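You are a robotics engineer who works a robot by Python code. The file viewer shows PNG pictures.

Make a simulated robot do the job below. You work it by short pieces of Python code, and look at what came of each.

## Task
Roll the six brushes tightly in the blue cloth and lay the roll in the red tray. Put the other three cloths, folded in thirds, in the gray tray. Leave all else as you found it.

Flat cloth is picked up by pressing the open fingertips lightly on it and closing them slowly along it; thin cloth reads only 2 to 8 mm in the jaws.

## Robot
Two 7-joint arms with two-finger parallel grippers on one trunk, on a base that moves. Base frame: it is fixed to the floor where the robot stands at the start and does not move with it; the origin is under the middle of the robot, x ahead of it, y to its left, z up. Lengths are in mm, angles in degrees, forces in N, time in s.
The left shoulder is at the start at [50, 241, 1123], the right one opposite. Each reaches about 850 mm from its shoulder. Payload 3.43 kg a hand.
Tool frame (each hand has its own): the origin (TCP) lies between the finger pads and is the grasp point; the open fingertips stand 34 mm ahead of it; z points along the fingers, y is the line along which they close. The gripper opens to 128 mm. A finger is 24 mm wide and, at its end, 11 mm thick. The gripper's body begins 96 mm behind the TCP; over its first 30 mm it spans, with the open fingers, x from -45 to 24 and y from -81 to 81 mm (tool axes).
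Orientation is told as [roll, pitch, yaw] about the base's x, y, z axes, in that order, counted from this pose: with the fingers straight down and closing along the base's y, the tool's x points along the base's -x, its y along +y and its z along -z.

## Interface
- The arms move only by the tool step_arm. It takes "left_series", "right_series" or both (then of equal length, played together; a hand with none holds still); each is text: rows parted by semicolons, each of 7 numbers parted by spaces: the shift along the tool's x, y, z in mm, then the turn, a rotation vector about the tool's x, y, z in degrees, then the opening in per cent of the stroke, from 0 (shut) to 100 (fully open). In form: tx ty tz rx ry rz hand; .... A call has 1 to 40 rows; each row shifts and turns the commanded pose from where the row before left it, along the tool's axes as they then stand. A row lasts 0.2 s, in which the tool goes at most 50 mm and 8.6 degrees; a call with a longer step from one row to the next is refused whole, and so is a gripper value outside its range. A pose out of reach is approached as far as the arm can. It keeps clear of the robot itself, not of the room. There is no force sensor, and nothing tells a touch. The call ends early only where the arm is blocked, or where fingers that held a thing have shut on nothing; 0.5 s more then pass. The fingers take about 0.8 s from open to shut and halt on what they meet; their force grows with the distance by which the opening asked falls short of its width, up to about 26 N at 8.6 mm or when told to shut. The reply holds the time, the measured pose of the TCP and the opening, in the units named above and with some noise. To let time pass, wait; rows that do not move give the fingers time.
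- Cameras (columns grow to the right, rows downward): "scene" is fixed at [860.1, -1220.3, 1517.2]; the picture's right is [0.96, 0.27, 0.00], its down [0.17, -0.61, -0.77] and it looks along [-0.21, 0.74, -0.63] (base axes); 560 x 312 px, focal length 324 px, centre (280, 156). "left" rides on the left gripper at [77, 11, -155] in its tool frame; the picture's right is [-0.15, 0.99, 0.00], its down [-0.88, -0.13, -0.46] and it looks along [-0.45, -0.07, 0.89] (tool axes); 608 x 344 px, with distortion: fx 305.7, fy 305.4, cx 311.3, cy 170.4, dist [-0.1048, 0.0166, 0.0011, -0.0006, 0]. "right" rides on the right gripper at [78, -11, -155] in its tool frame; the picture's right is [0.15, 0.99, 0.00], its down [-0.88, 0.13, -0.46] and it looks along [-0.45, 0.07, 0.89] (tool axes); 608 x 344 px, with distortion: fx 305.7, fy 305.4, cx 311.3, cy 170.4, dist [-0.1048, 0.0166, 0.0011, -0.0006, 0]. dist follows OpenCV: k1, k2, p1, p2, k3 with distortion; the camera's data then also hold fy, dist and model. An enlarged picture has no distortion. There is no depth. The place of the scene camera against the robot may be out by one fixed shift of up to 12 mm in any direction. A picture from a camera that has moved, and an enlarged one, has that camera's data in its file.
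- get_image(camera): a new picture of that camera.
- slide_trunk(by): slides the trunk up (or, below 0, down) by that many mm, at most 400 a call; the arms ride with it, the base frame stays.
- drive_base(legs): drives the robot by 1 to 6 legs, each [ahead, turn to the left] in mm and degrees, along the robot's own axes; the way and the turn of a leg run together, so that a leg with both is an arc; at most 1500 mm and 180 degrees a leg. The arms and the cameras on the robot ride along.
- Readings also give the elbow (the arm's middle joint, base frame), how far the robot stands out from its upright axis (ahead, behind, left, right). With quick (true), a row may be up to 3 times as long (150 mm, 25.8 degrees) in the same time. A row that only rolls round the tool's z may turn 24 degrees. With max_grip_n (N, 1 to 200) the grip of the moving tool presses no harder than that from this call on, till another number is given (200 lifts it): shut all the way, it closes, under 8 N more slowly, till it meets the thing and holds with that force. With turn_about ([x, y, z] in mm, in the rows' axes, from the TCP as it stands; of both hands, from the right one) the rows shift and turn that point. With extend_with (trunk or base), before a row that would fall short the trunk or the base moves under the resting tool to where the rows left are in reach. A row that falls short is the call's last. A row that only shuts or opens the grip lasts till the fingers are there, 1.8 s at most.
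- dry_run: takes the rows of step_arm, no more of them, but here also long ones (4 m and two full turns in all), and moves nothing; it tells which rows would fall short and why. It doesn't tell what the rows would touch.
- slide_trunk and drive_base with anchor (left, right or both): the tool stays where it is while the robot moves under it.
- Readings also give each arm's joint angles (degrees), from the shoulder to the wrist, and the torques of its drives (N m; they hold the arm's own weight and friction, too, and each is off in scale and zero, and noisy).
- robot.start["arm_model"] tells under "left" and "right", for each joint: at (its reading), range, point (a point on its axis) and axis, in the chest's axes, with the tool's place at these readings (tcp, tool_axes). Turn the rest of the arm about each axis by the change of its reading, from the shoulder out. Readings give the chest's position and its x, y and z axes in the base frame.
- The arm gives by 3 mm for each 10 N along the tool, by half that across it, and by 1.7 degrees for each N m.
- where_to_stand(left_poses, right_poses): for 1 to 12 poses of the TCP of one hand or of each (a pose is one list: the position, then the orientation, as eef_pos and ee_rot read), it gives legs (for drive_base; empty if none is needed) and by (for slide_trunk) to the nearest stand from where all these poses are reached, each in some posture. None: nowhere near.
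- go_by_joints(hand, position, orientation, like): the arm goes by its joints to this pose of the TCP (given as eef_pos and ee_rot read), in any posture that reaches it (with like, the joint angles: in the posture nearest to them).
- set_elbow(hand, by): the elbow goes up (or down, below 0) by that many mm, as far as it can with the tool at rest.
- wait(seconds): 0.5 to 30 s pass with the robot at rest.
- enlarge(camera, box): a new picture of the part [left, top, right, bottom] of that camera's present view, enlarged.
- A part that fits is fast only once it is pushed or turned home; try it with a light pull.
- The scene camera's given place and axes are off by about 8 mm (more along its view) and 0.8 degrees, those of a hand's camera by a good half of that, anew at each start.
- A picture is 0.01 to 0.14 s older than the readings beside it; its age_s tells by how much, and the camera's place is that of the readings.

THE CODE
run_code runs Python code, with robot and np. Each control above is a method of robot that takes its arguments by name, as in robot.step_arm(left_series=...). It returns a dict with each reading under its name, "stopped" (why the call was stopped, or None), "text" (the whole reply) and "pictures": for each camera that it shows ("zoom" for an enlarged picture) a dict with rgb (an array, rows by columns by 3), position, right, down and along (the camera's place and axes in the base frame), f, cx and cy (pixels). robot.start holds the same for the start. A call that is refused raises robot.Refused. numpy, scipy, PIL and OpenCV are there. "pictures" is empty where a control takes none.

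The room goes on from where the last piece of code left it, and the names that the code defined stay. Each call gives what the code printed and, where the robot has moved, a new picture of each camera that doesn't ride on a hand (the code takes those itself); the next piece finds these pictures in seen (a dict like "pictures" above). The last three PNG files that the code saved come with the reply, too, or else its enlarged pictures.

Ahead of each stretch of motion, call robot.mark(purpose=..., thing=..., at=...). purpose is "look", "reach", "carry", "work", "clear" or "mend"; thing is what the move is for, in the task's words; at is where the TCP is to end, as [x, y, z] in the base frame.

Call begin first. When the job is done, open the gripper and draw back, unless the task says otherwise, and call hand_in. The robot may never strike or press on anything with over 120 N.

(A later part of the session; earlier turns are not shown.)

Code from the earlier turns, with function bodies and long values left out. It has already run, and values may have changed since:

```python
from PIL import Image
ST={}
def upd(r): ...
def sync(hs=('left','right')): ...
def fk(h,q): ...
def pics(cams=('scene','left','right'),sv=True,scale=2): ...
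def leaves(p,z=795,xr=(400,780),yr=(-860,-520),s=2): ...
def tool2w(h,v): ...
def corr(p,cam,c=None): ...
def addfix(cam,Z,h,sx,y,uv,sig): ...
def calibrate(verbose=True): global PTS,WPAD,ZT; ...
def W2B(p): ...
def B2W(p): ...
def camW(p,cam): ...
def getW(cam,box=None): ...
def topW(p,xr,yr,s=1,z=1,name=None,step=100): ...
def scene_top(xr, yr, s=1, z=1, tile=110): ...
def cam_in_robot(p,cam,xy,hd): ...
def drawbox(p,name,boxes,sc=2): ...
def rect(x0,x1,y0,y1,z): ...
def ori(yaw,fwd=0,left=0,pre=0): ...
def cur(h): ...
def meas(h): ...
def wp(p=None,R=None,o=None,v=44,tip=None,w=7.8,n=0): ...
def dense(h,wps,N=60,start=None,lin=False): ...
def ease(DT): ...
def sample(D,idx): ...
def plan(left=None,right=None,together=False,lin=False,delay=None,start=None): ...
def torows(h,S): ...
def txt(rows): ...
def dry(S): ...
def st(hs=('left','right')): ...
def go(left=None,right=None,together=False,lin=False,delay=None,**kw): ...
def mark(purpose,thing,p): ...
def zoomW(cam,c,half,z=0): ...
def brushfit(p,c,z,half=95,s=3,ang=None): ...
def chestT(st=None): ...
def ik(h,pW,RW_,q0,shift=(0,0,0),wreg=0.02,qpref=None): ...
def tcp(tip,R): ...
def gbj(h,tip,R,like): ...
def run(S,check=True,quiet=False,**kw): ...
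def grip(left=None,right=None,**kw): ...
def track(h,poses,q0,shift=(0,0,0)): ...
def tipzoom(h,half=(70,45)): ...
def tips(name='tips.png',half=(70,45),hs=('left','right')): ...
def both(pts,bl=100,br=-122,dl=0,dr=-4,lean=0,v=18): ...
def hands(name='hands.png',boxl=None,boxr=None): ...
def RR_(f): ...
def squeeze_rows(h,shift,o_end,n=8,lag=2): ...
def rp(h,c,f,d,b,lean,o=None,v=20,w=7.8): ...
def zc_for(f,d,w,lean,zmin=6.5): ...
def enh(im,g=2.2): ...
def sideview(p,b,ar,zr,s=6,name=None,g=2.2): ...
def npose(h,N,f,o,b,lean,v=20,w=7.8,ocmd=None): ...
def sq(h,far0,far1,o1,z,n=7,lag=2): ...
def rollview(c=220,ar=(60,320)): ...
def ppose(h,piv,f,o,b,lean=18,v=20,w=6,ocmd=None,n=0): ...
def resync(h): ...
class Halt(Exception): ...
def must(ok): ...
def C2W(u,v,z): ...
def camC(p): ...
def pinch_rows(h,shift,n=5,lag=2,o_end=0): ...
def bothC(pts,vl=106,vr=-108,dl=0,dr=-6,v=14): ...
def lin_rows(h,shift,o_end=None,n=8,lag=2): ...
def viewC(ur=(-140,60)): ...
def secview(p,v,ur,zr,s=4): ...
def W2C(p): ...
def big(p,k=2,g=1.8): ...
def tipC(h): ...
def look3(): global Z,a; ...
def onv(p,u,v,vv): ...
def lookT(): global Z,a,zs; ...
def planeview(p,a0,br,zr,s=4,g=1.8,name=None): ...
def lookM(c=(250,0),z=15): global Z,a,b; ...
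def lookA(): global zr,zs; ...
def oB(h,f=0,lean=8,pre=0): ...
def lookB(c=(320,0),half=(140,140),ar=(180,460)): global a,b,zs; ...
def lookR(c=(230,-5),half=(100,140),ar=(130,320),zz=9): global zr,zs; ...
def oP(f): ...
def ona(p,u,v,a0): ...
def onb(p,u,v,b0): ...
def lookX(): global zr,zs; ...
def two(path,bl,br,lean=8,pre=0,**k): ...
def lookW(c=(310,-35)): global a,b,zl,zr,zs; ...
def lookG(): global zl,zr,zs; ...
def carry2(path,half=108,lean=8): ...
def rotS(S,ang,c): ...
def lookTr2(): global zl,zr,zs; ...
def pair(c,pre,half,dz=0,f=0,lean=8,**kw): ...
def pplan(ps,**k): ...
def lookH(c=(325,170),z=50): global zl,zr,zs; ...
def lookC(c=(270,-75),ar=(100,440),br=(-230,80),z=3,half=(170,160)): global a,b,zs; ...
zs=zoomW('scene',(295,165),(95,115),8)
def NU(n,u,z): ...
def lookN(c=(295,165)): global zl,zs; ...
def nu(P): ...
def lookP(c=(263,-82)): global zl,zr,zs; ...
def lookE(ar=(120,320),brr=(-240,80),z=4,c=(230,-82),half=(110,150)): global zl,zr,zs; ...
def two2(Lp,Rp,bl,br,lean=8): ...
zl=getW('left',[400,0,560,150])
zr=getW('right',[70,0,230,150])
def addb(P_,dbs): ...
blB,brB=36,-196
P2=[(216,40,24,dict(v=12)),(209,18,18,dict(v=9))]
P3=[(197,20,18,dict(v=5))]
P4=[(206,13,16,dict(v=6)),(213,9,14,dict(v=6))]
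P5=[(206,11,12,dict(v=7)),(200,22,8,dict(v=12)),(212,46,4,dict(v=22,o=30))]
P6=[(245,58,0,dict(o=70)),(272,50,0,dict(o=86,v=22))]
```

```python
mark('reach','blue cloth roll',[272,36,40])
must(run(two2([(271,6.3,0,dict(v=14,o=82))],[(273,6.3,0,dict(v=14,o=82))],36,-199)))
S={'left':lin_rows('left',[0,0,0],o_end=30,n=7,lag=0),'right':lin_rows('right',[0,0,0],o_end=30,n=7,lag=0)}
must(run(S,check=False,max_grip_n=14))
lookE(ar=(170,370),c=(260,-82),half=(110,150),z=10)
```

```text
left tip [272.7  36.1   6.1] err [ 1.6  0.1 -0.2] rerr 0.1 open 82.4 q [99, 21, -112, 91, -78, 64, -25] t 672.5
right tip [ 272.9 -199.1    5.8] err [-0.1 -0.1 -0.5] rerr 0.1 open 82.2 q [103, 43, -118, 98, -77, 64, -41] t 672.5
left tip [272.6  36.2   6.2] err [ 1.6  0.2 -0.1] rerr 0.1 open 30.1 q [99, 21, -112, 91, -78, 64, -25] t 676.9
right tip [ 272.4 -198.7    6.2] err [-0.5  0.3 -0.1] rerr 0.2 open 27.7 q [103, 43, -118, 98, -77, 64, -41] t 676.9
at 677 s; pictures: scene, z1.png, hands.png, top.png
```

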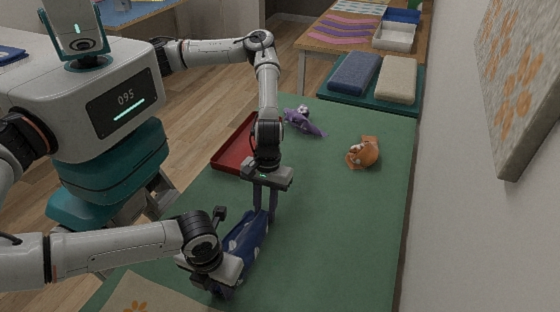

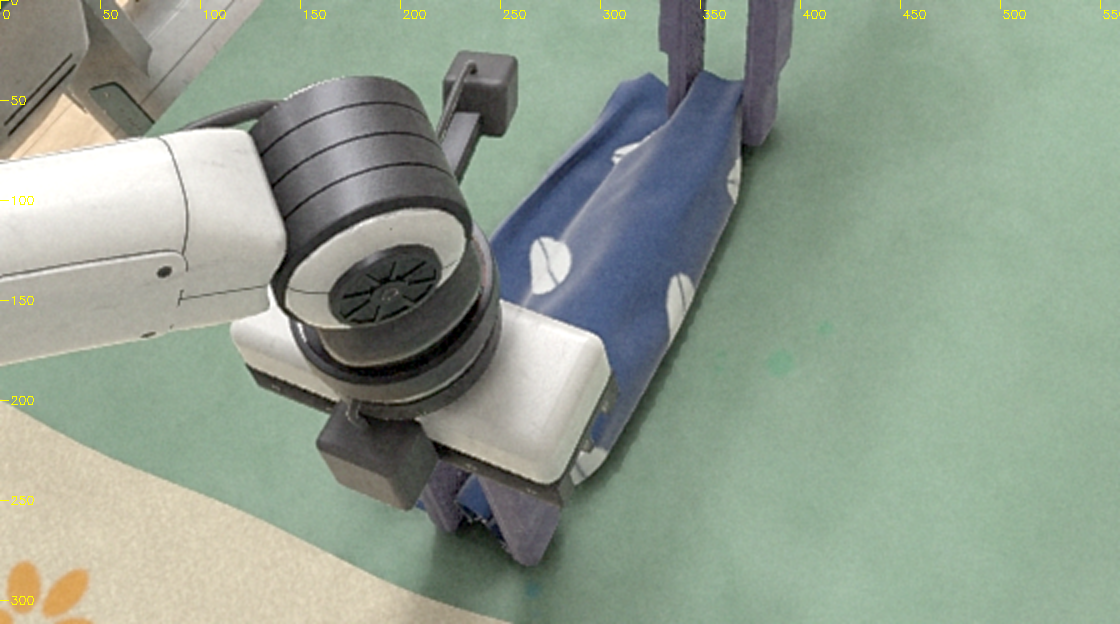

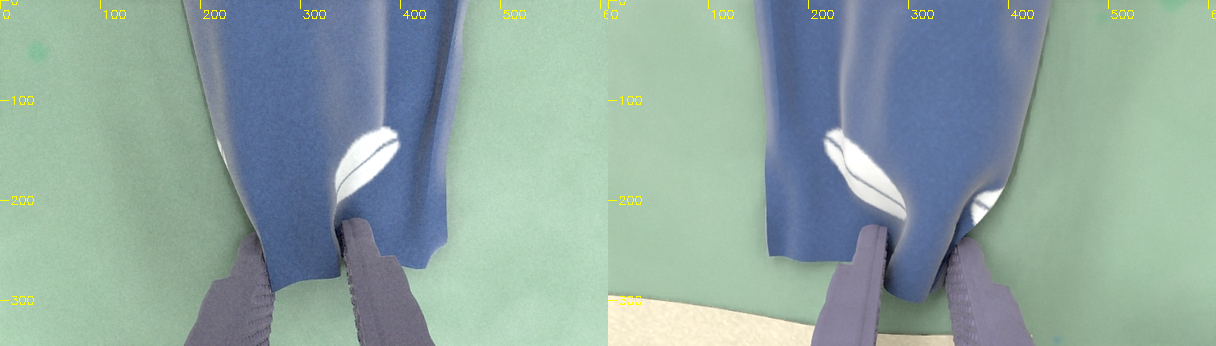

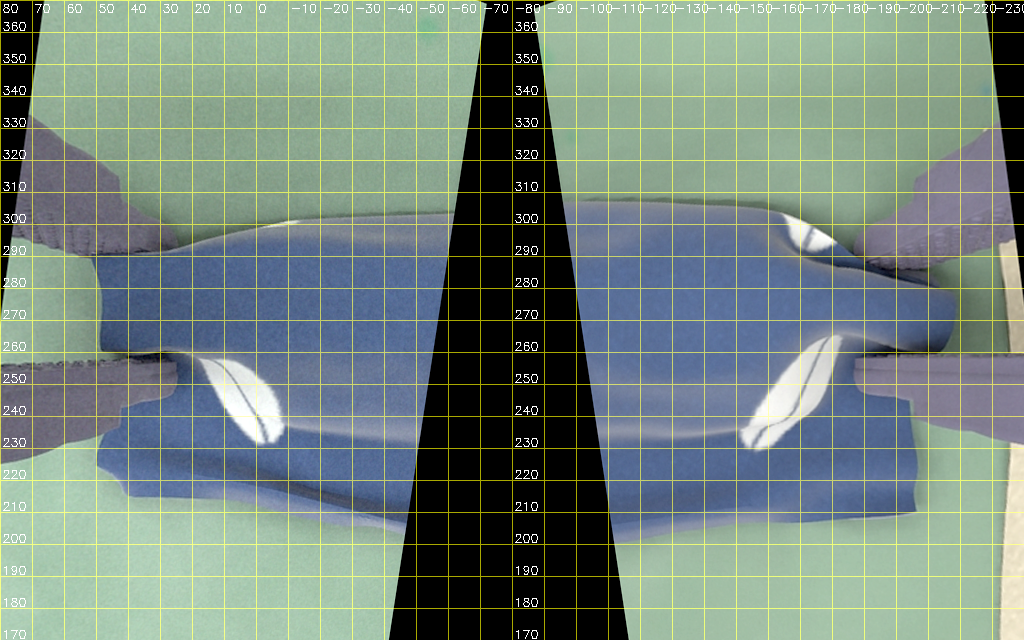

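```python
S={'left':lin_rows('left',[0,0,0],o_end=0,n=5,lag=0),'right':lin_rows('right',[0,0,0],o_end=0,n=5,lag=0)}
must(run(S,check=False,max_grip_n=18))
lookE(ar=(170,370),c=(260,-82),half=(110,150),z=10)
ze=zoomW('scene',(272,-200),(40,40),15);Image.fromarray(big(ze,2,2.2)).save('z2.png')
```

```text
left tip [271.9  36.    6.2] err [ 0.9  0.3 -0.2] rerr 0.4 open 8.3 q [99, 21, -112, 91, -78, 64, -25] t 679.2
right tip [ 272.6 -198.3    6.4] err [-0.4  0.7  0.1] rerr 0.1 open 6.2 q [104, 43, -119, 98, -76, 63, -41] t 679.2
at 680 s; pictures: scene, hands.png, top.png, z2.png
```

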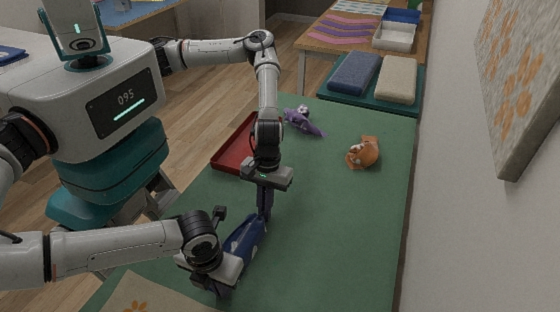

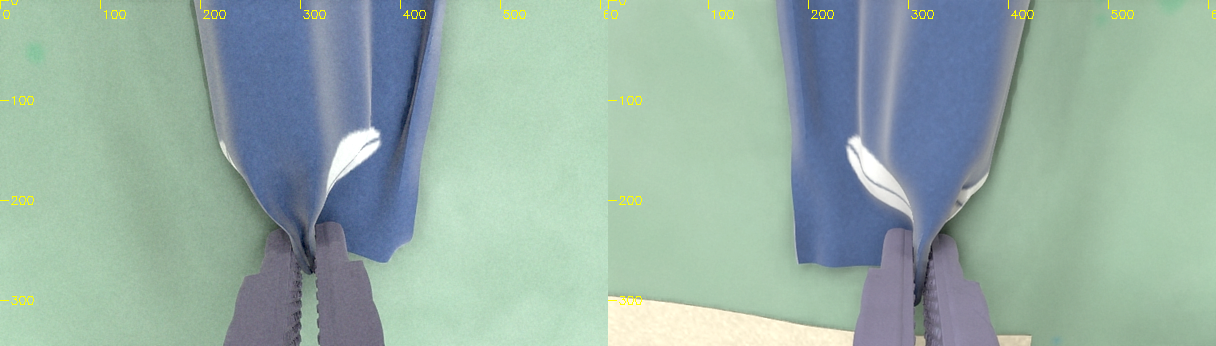

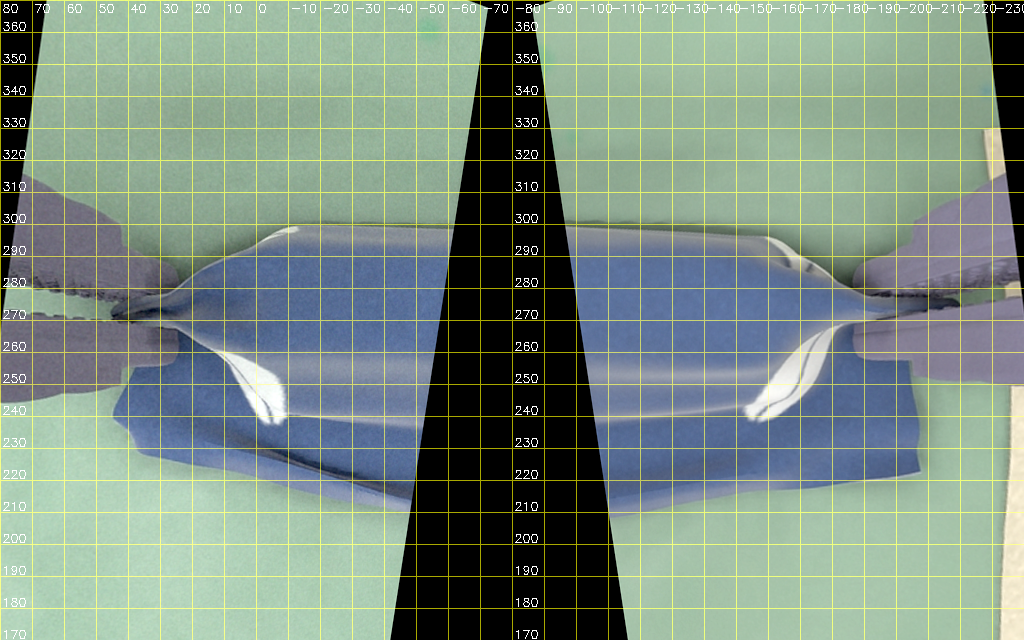

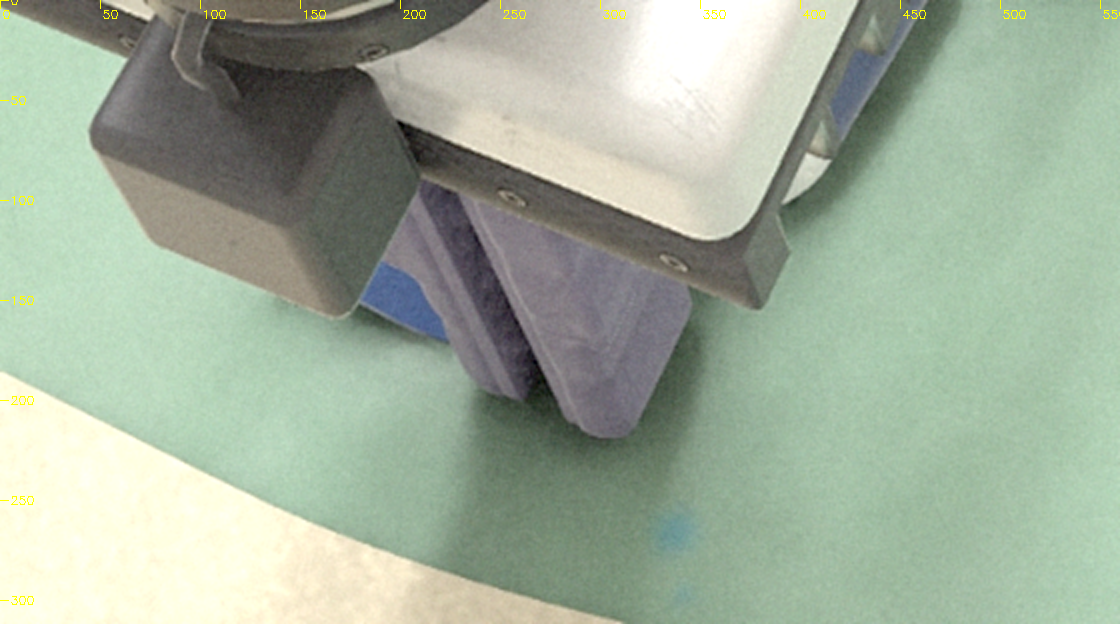

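```python
mark('carry','blue cloth roll',[272,38,80])
must(run(two2([(271.5,22,0,dict(v=6,db=-1)),(271.5,46,0,dict(v=9,db=-2))],[(272.5,22,0,dict(v=6,db=-1)),(272.5,46,0,dict(v=9,db=-2))],36,-199)))
lookE(ar=(170,370),c=(260,-82),half=(110,150),z=40)
```

```text
left tip [272.7  37.8  45.6] err [ 1.4 -0.2 -0.4] rerr 0.2 open 7.8 q [103, 22, -110, 91, -74, 68, -25] t 681.4
right tip [ 272.3 -200.6   45.9] err [-0.2  0.3 -0.1] rerr 0.1 open 6.2 q [108, 44, -117, 99, -74, 68, -41] t 681.4
at 681 s; pictures: scene, z1.png, hands.png, top.png
```

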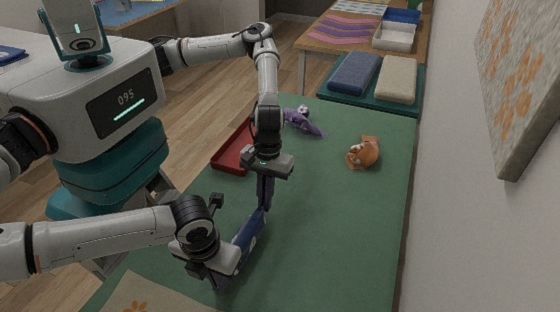

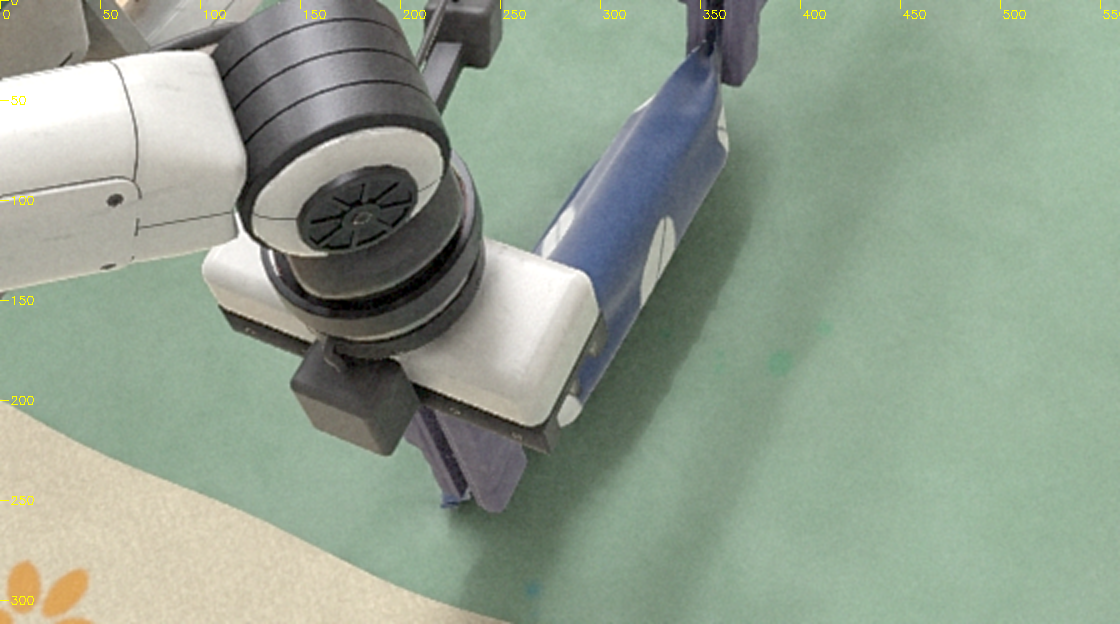

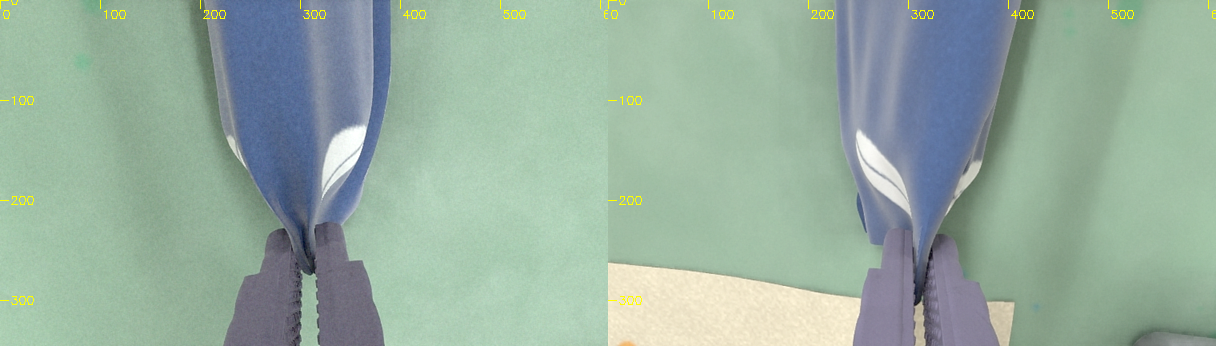

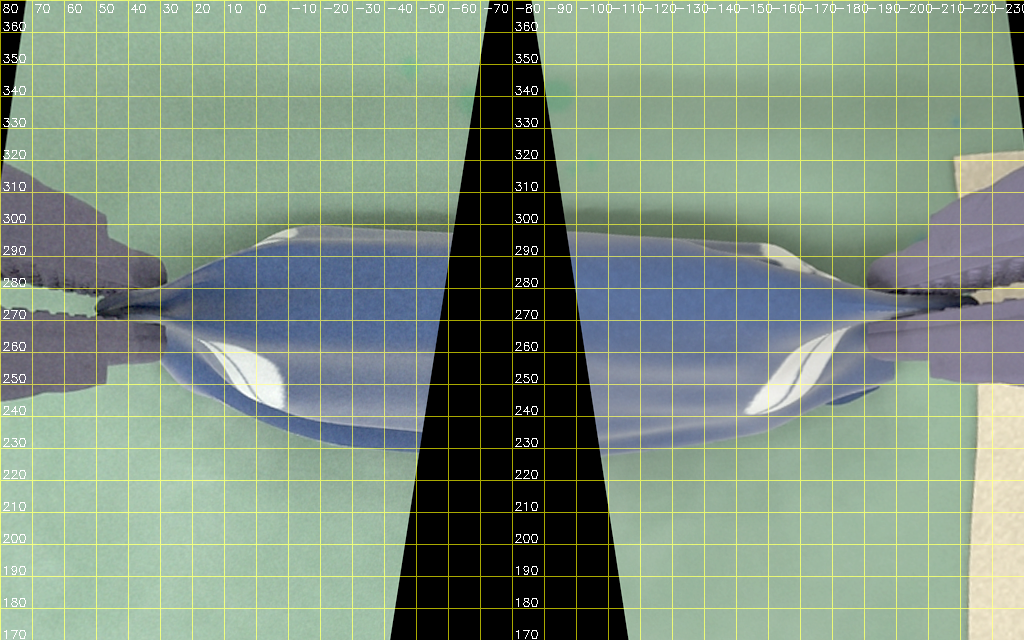

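```python
mark('carry','blue cloth roll',[228,200,152])
must(run(pplan([pair([272,-81.5,118],0,119.5,v=18)])))
r=upd(robot.drive_base(legs=[[0,20]]));print(r['stopped'],ST['robot x, y, heading'],B2W([*ST['robot x, y, heading'][:2],797]));sync();st()
P=[pair([190,215,120],10,119.5,v=26,w=4),pair([108,329,112],0.4,119.5,v=22,w=4)]
S=pplan(P);print(len(S['left']),dry(S))
print(dry(pplan(P+[pair([108,329,60],0.4,119.5),pair([70,329,12],0.4,119.5)])))
lookH(c=(265,88),z=100)
```

```text
left tip [273.   37.7 117.6] err [ 1.1 -0.3 -0.4] rerr 0.2 open 7.8 q [109, 23, -105, 90, -69, 76, -26] t 683.1
right tip [ 272.2 -200.6  118. ] err [0.3 0.3 0. ] rerr 0.1 open 6.2 q [115, 44, -113, 98, -68, 76, -42] t 683.1
None [205.7, -647.8, 13.4] [-200.57078505   -6.97494026    0.        ]
left tip [229.5 196.7 117.2] err [0. 0. 0.] rerr 0.0 open 7.8 q [109, 23, -105, 90, -69, 76, -26] t 691.7
right tip [309.5 -27.9 117.5] err [0. 0. 0.] rerr 0.0 open 6.2 q [115, 44, -113, 98, -68, 76, -42] t 691.7
15 every row is in reach
every row is in reach
at 693 s; pictures: scene, z1.png, hands.png
```

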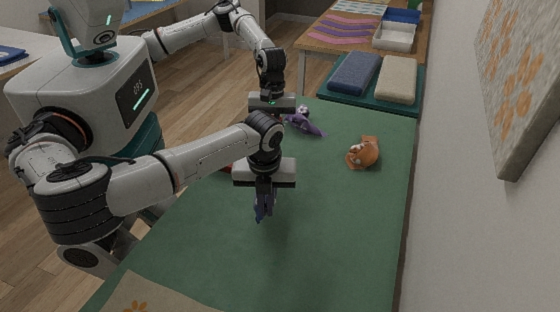

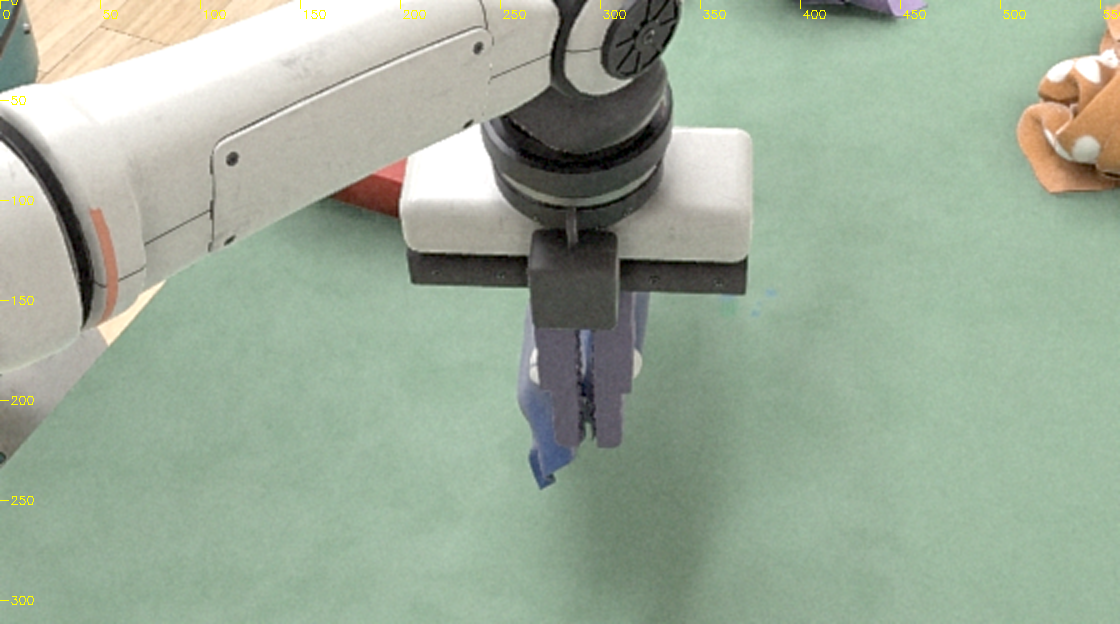

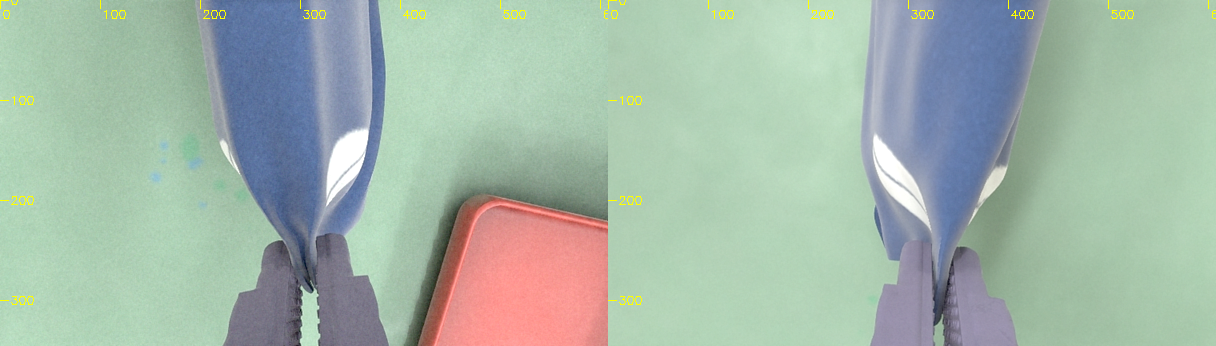

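```python
mark('carry','blue cloth roll',[112,448,126])
P=[pair([192,215,118],10,119.5,v=26,w=4),pair([118,322,108],1.2,119.5,v=22,w=4),pair([112,329,88],0.4,119.5,v=12,w=4)]
must(run(pplan(P)))
def lookT(z=36):
    global zs,zl,zr
    zs=zoomW('scene',(100,325),(95,190),35);Image.fromarray(big(zs,2,1.6)).save('z1.png')
    zl=getW('left',[130,0,490,230]);zr=getW('right',[120,0,480,230]);Image.fromarray(np.hstack([big(zl,1,1.6),big(zr,1,1.6)])).save('hands.png')
    Image.fromarray(enh(np.hstack([topW(zl,(0,180),(330,510),3.2,z,step=10),topW(zr,(0,180),(150,330),3.2,z,step=10)]),1.5)).save('top.png')
lookT()
```

```text
left tip [111.3 448.6  87.7] err [ 0.   0.2 -0.3] rerr 0.3 open 7.8 q [107, 63, -107, 98, -75, 85, -76] t 696.9
right tip [112.9 209.6  87.7] err [ 0.2  0.1 -0.3] rerr 0.3 open 6.2 q [116, 0, -110, 97, -68, 62, 19] t 696.9
at 697 s; pictures: scene, z1.png, hands.png, top.png
```

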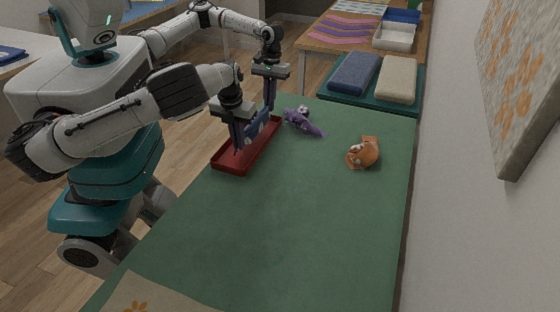

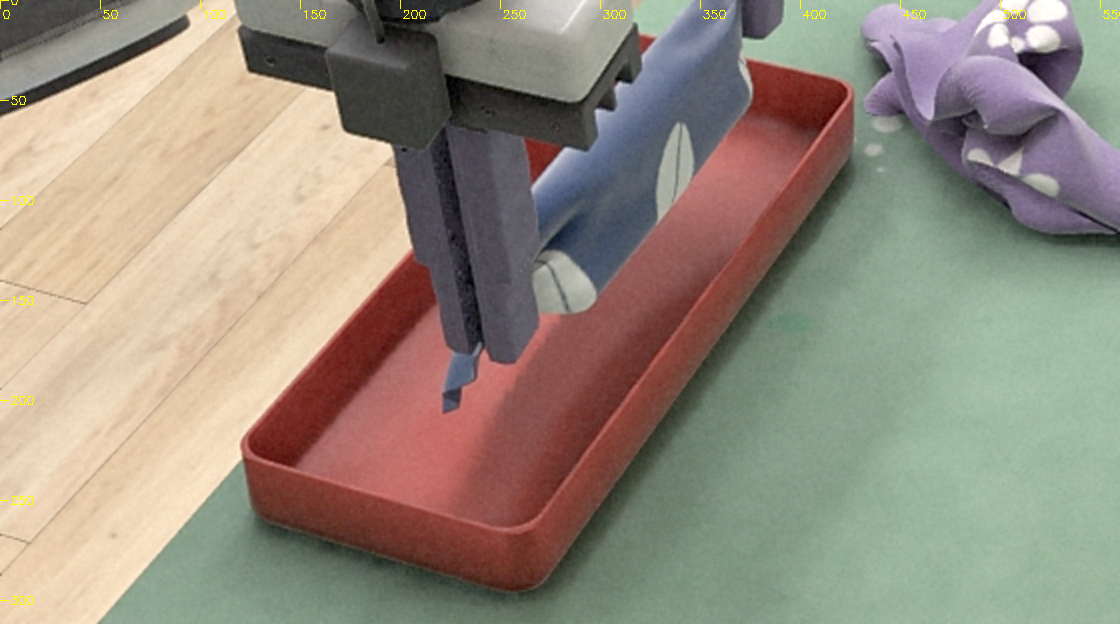

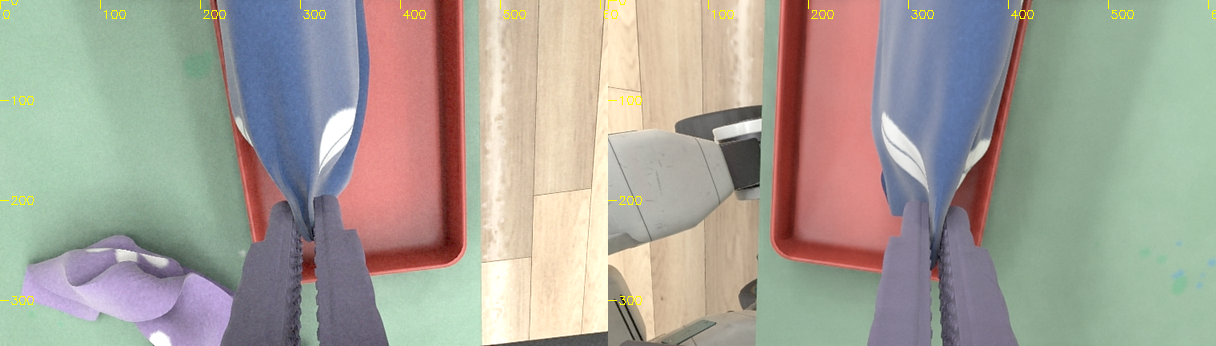

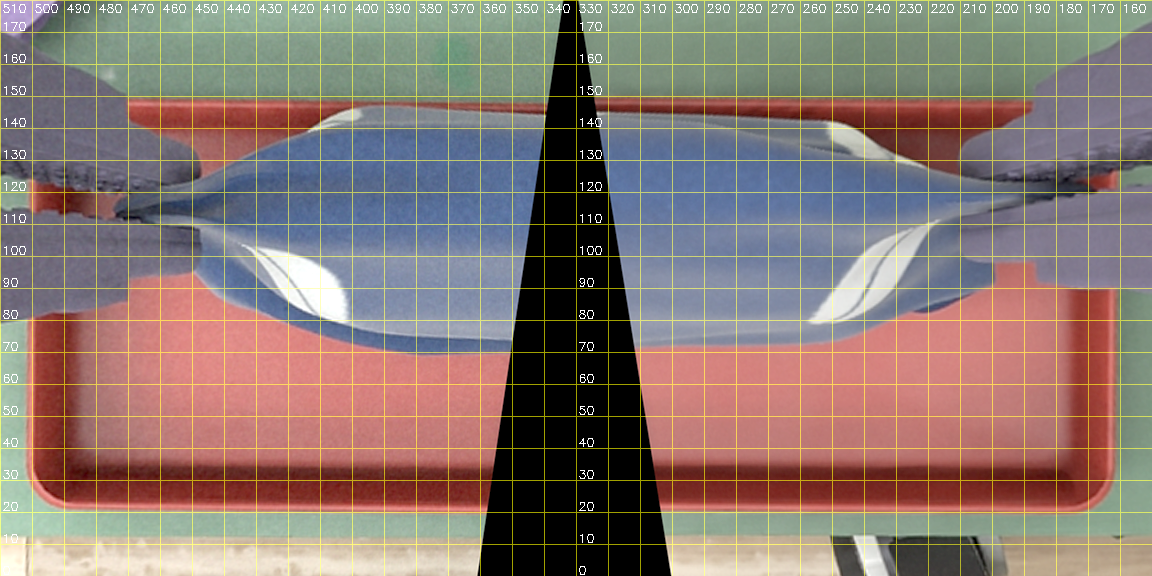

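```python
for fmax in (20,14,8,0):
    P=[pair([115,329,50],0.4,119.5,f=fmax*0.6,v=12,w=4),pair([102,329,34],0.4,119.5,f=fmax*0.9,v=7,w=4),pair([82,329,25],0.4,119.5,f=fmax,v=7),pair([68,329,21],0.4,119.5,f=fmax,v=6)]
    S=pplan(P);t=dry(S);print(fmax,t)
    if 'every row is in reach' in t: break
mark('carry','blue cloth roll',[60,448,52])
must(run(S))
lookT(z=20)
```

```text
20 every row is in reach
left tip [ 66.7 448.1  20.9] err [-0.3 -0.4 -0. ] rerr 0.4 open 6.2 q [101, 88, -112, 122, -93, 59, -78] t 701.2
right tip [ 68.7 209.6  21.3] err [-0.2 -0.   0.3] rerr 0.3 open 6.1 q [89, -11, -100, 107, -113, 91, 47] t 701.2
at 701 s; pictures: scene, z1.png, hands.png, top.png
```

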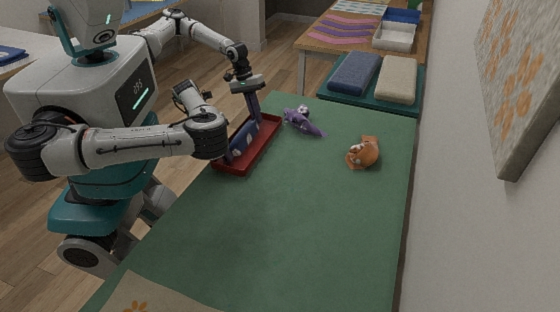

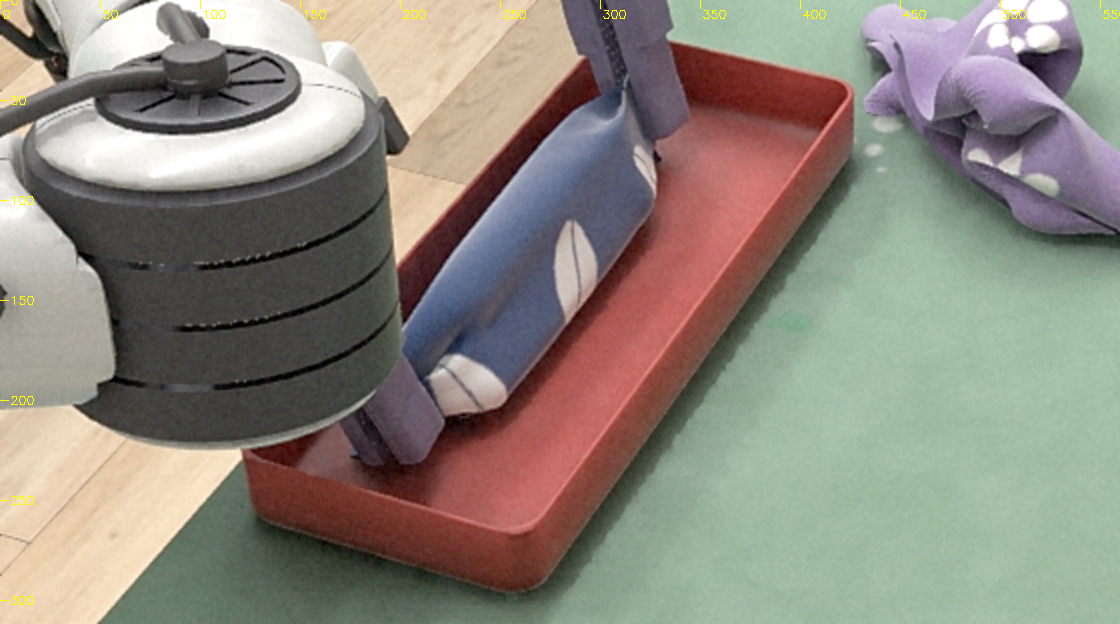

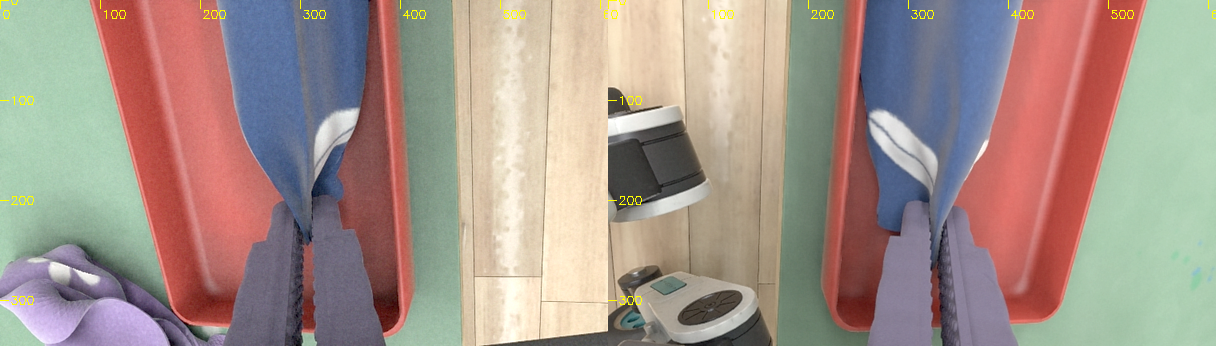

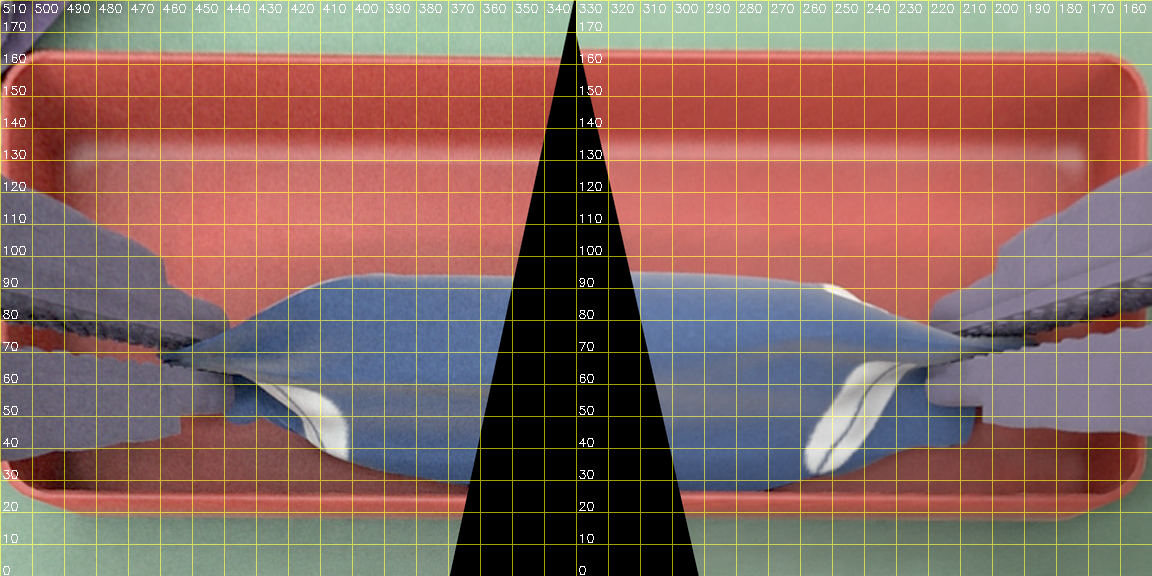

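```python
must(run(pplan([pair([68,329,15.5],0.4,118.5,f=15,v=4,w=3)])))
mark('clear','blue cloth roll',[60,465,130])
must(grip(left=20,right=20,max_grip_n=200))
lookT(z=20)
must(run(pplan([pair([65,329,26],0.4,124,f=15,v=7),pair([60,329,52],0.4,132,f=12,v=14),pair([70,329,100],0.4,134,f=4,v=26)])))
lookT(z=20)
```

```text
left tip [ 67.5 447.5  15.6] err [ 0.4 -0.1  0.2] rerr 0.3 open 6.2 q [101, 84, -112, 119, -90, 63, -77] t 702.5
right tip [ 69.2 210.9  15.5] err [ 0.3  0.2 -0. ] rerr 0.3 open 6.1 q [88, -8, -98, 106, -111, 88, 44] t 702.5
left tip [ 67.4 447.4  15.7] err [ 0.4 -0.2  0.3] rerr 0.3 open 20.3 q [101, 84, -112, 119, -90, 63, -77] t 707.6
right tip [ 69.2 210.9  15.5] err [ 0.3  0.2 -0. ] rerr 0.3 open 20.2 q [88, -8, -98, 106, -111, 88, 44] t 707.6
left tip [ 68.9 463.4 100.1] err [-0.2  0.4  0.1] rerr 0.2 open 20.3 q [108, 75, -103, 108, -78, 86, -78] t 709.4
right tip [ 70.6 195.4 100.2] err [-0.3  0.5  0.2] rerr 0.3 open 20.2 q [91, 0, -84, 106, -95, 91, 35] t 709.4
at 709 s; pictures: scene, z1.png, hands.png, top.png
```

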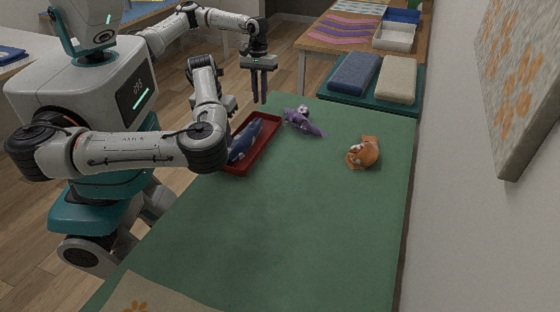

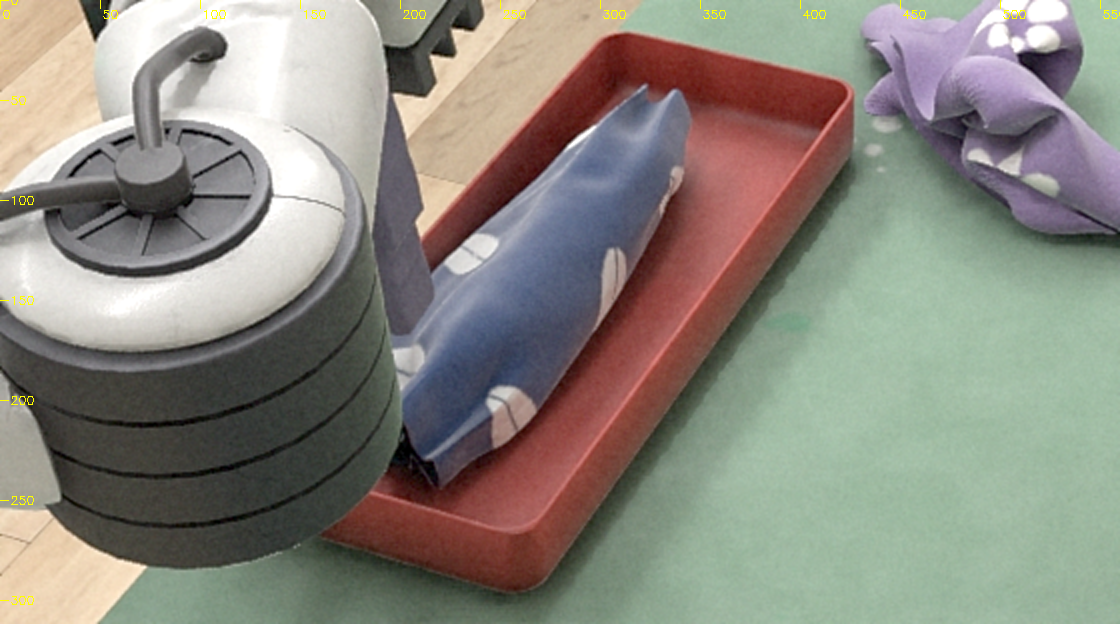

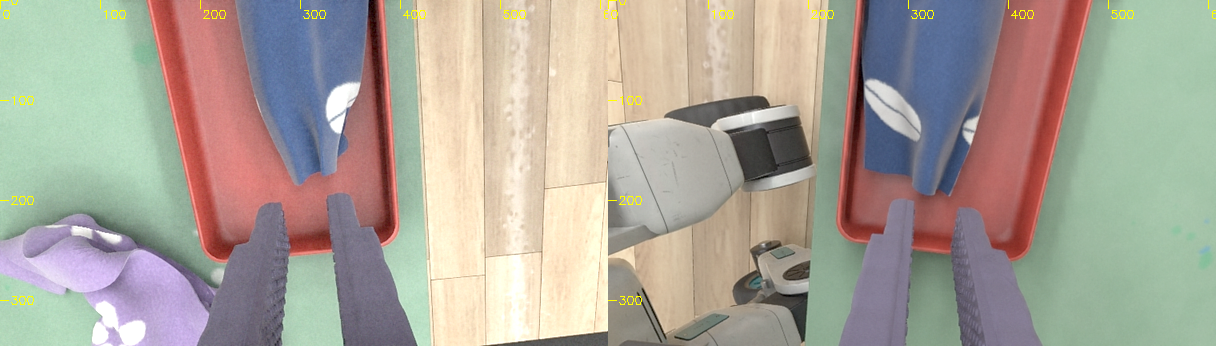

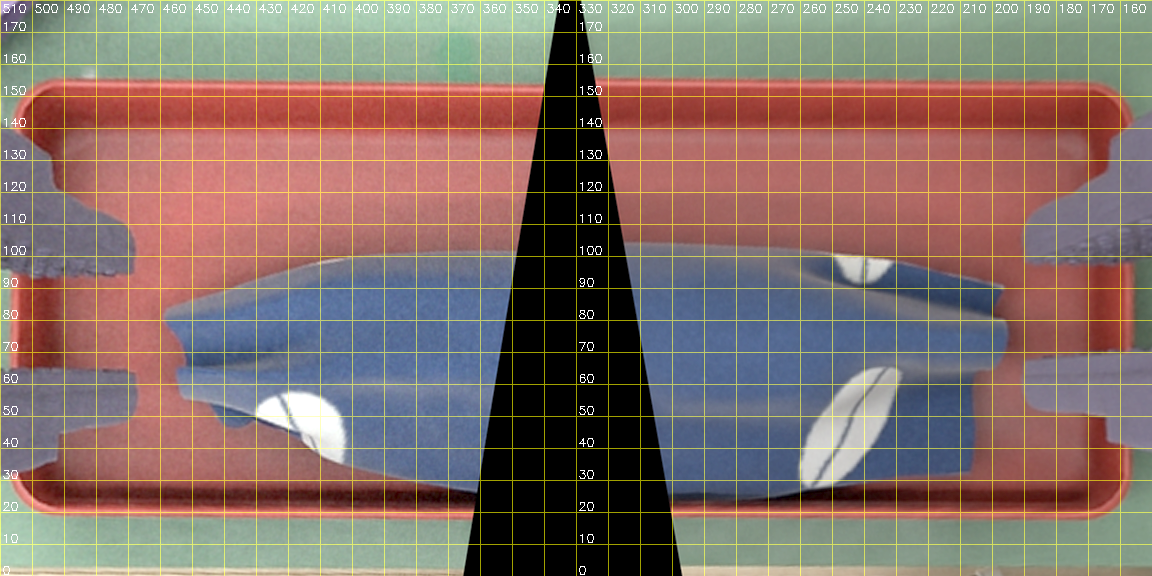

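```python
zl=getW('left',[240,0,400,140]);zr=getW('right',[230,0,390,140])
Image.fromarray(np.hstack([big(zl,2,1.9)[:,200:1020],big(zr,2,1.9)[:,200:1020]])).save('z2.png')
zs=zoomW('scene',(70,330),(60,150),25);Image.fromarray(big(zs,2,2.2)).save('z1.png')
ze=zoomW('scene',(65,210),(40,35),20);Image.fromarray(big(ze,2,3.0)).save('z3.png')
print(zl['position'],zr['position'])
```

```text
[ 44.22552911 415.21151607 297.76152928] [ 41.49544375 247.01911654 300.9867632 ]
at 709 s; pictures: z2.png, z1.png, z3.png
```

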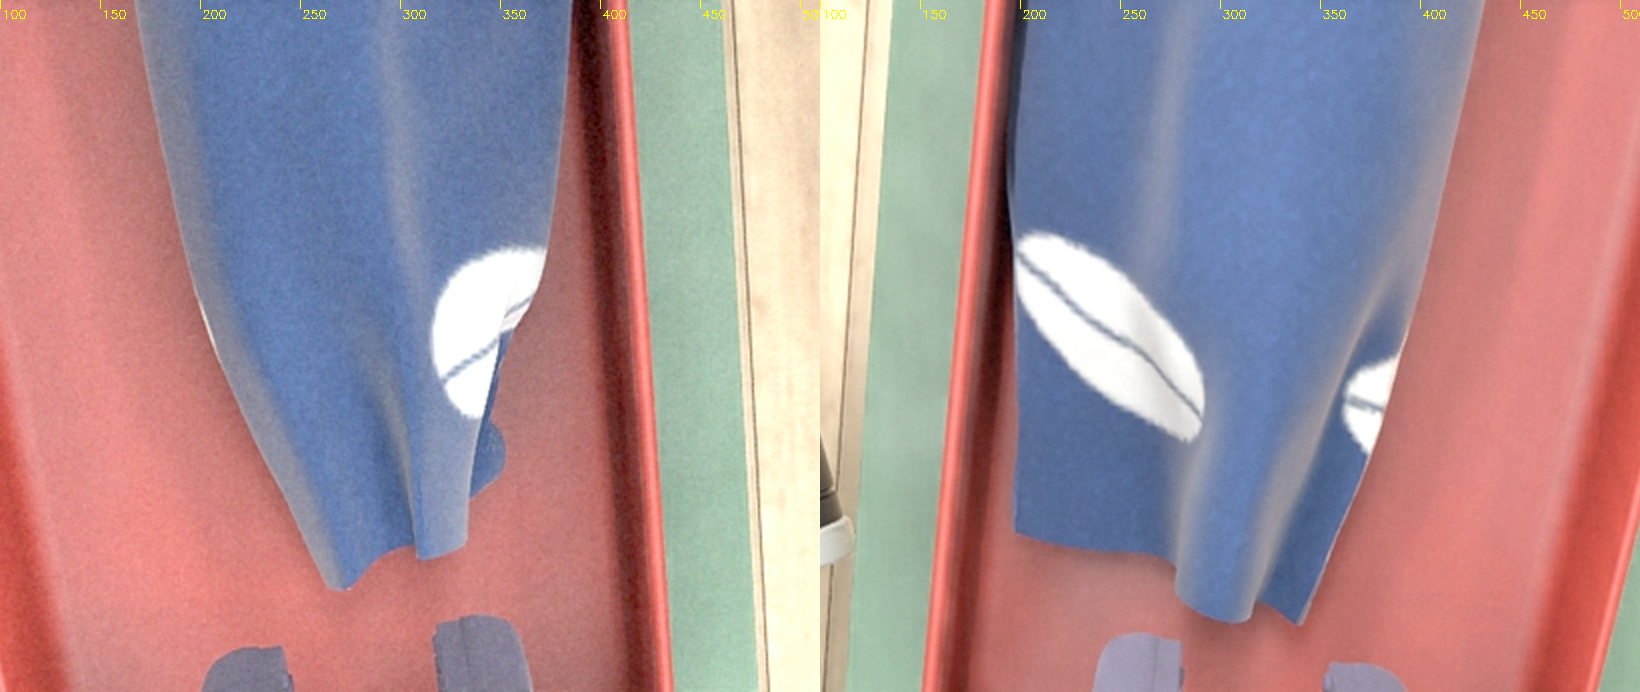

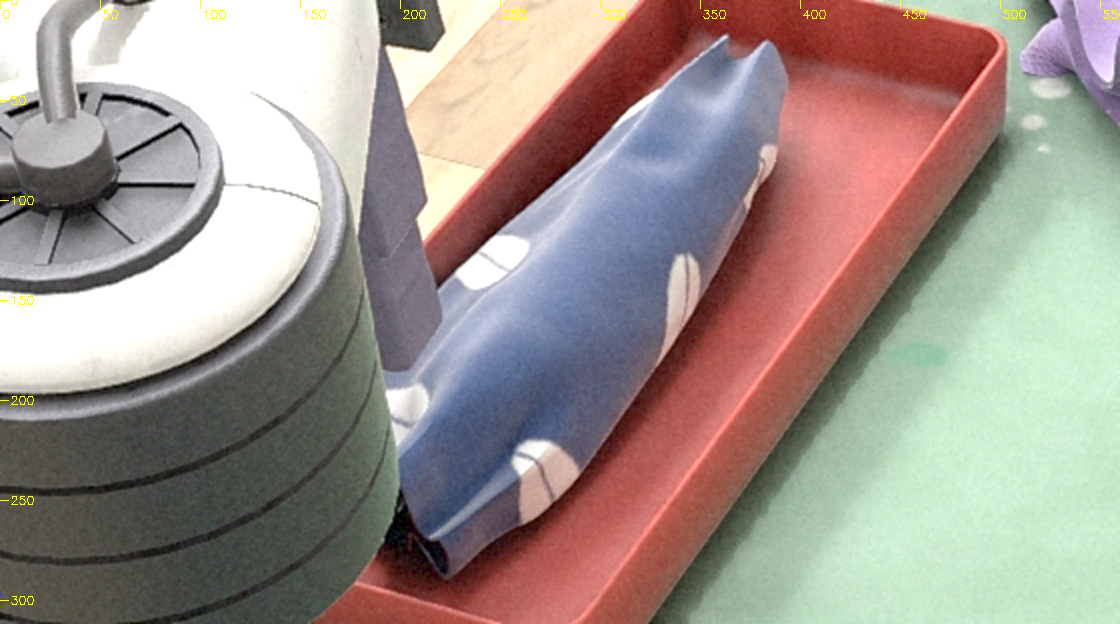

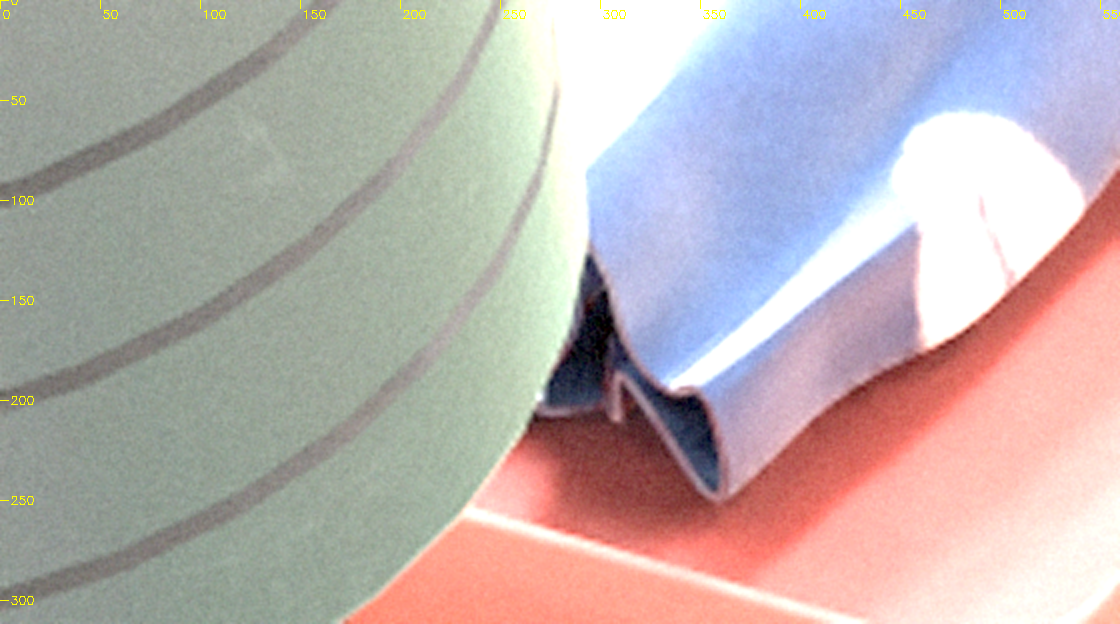

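```python
mark('reach','blue cloth roll',[62,329,95])
S=plan(left=[wp(tip=[64,380,96],R=oB('left',f=-2,lean=4),o=80),wp(tip=[62,329,66],R=oB('left',f=-6,lean=0),o=98,v=26)],right=[wp(tip=[130,80,125],R=oB('right',pre=8)),wp(tip=[230,-110,140],R=oB('right',pre=18))],delay={'left':3})
print(dry(S));must(run(S))
def lookT2():
    global zs,zl
    zs=zoomW('scene',(70,330),(70,175),25);Image.fromarray(big(zs,2,2.0)).save('z1.png')
    zl=getW('left',[170,0,450,300]);Image.fromarray(big(zl,2,1.8)[:,200:1020]).save('z2.png')
    Image.fromarray(enh(topW(zl,(0,160),(200,460),3.6,25,step=10),1.6)).save('top.png')
lookT2()
```

```text
every row is in reach
left tip [ 61.4 329.2  66.3] err [-0.6  0.2  0.3] rerr 0.2 open 98.4 q [106, 53, -108, 120, -79, 86, -45] t 711.7
right tip [ 229.5 -110.5  140.2] err [-0.6 -0.7  0.2] rerr 0.3 open 20.2 q [87, 65, -70, 122, -78, 98, -30] t 711.7
at 712 s; pictures: scene, z1.png, z2.png, top.png
```

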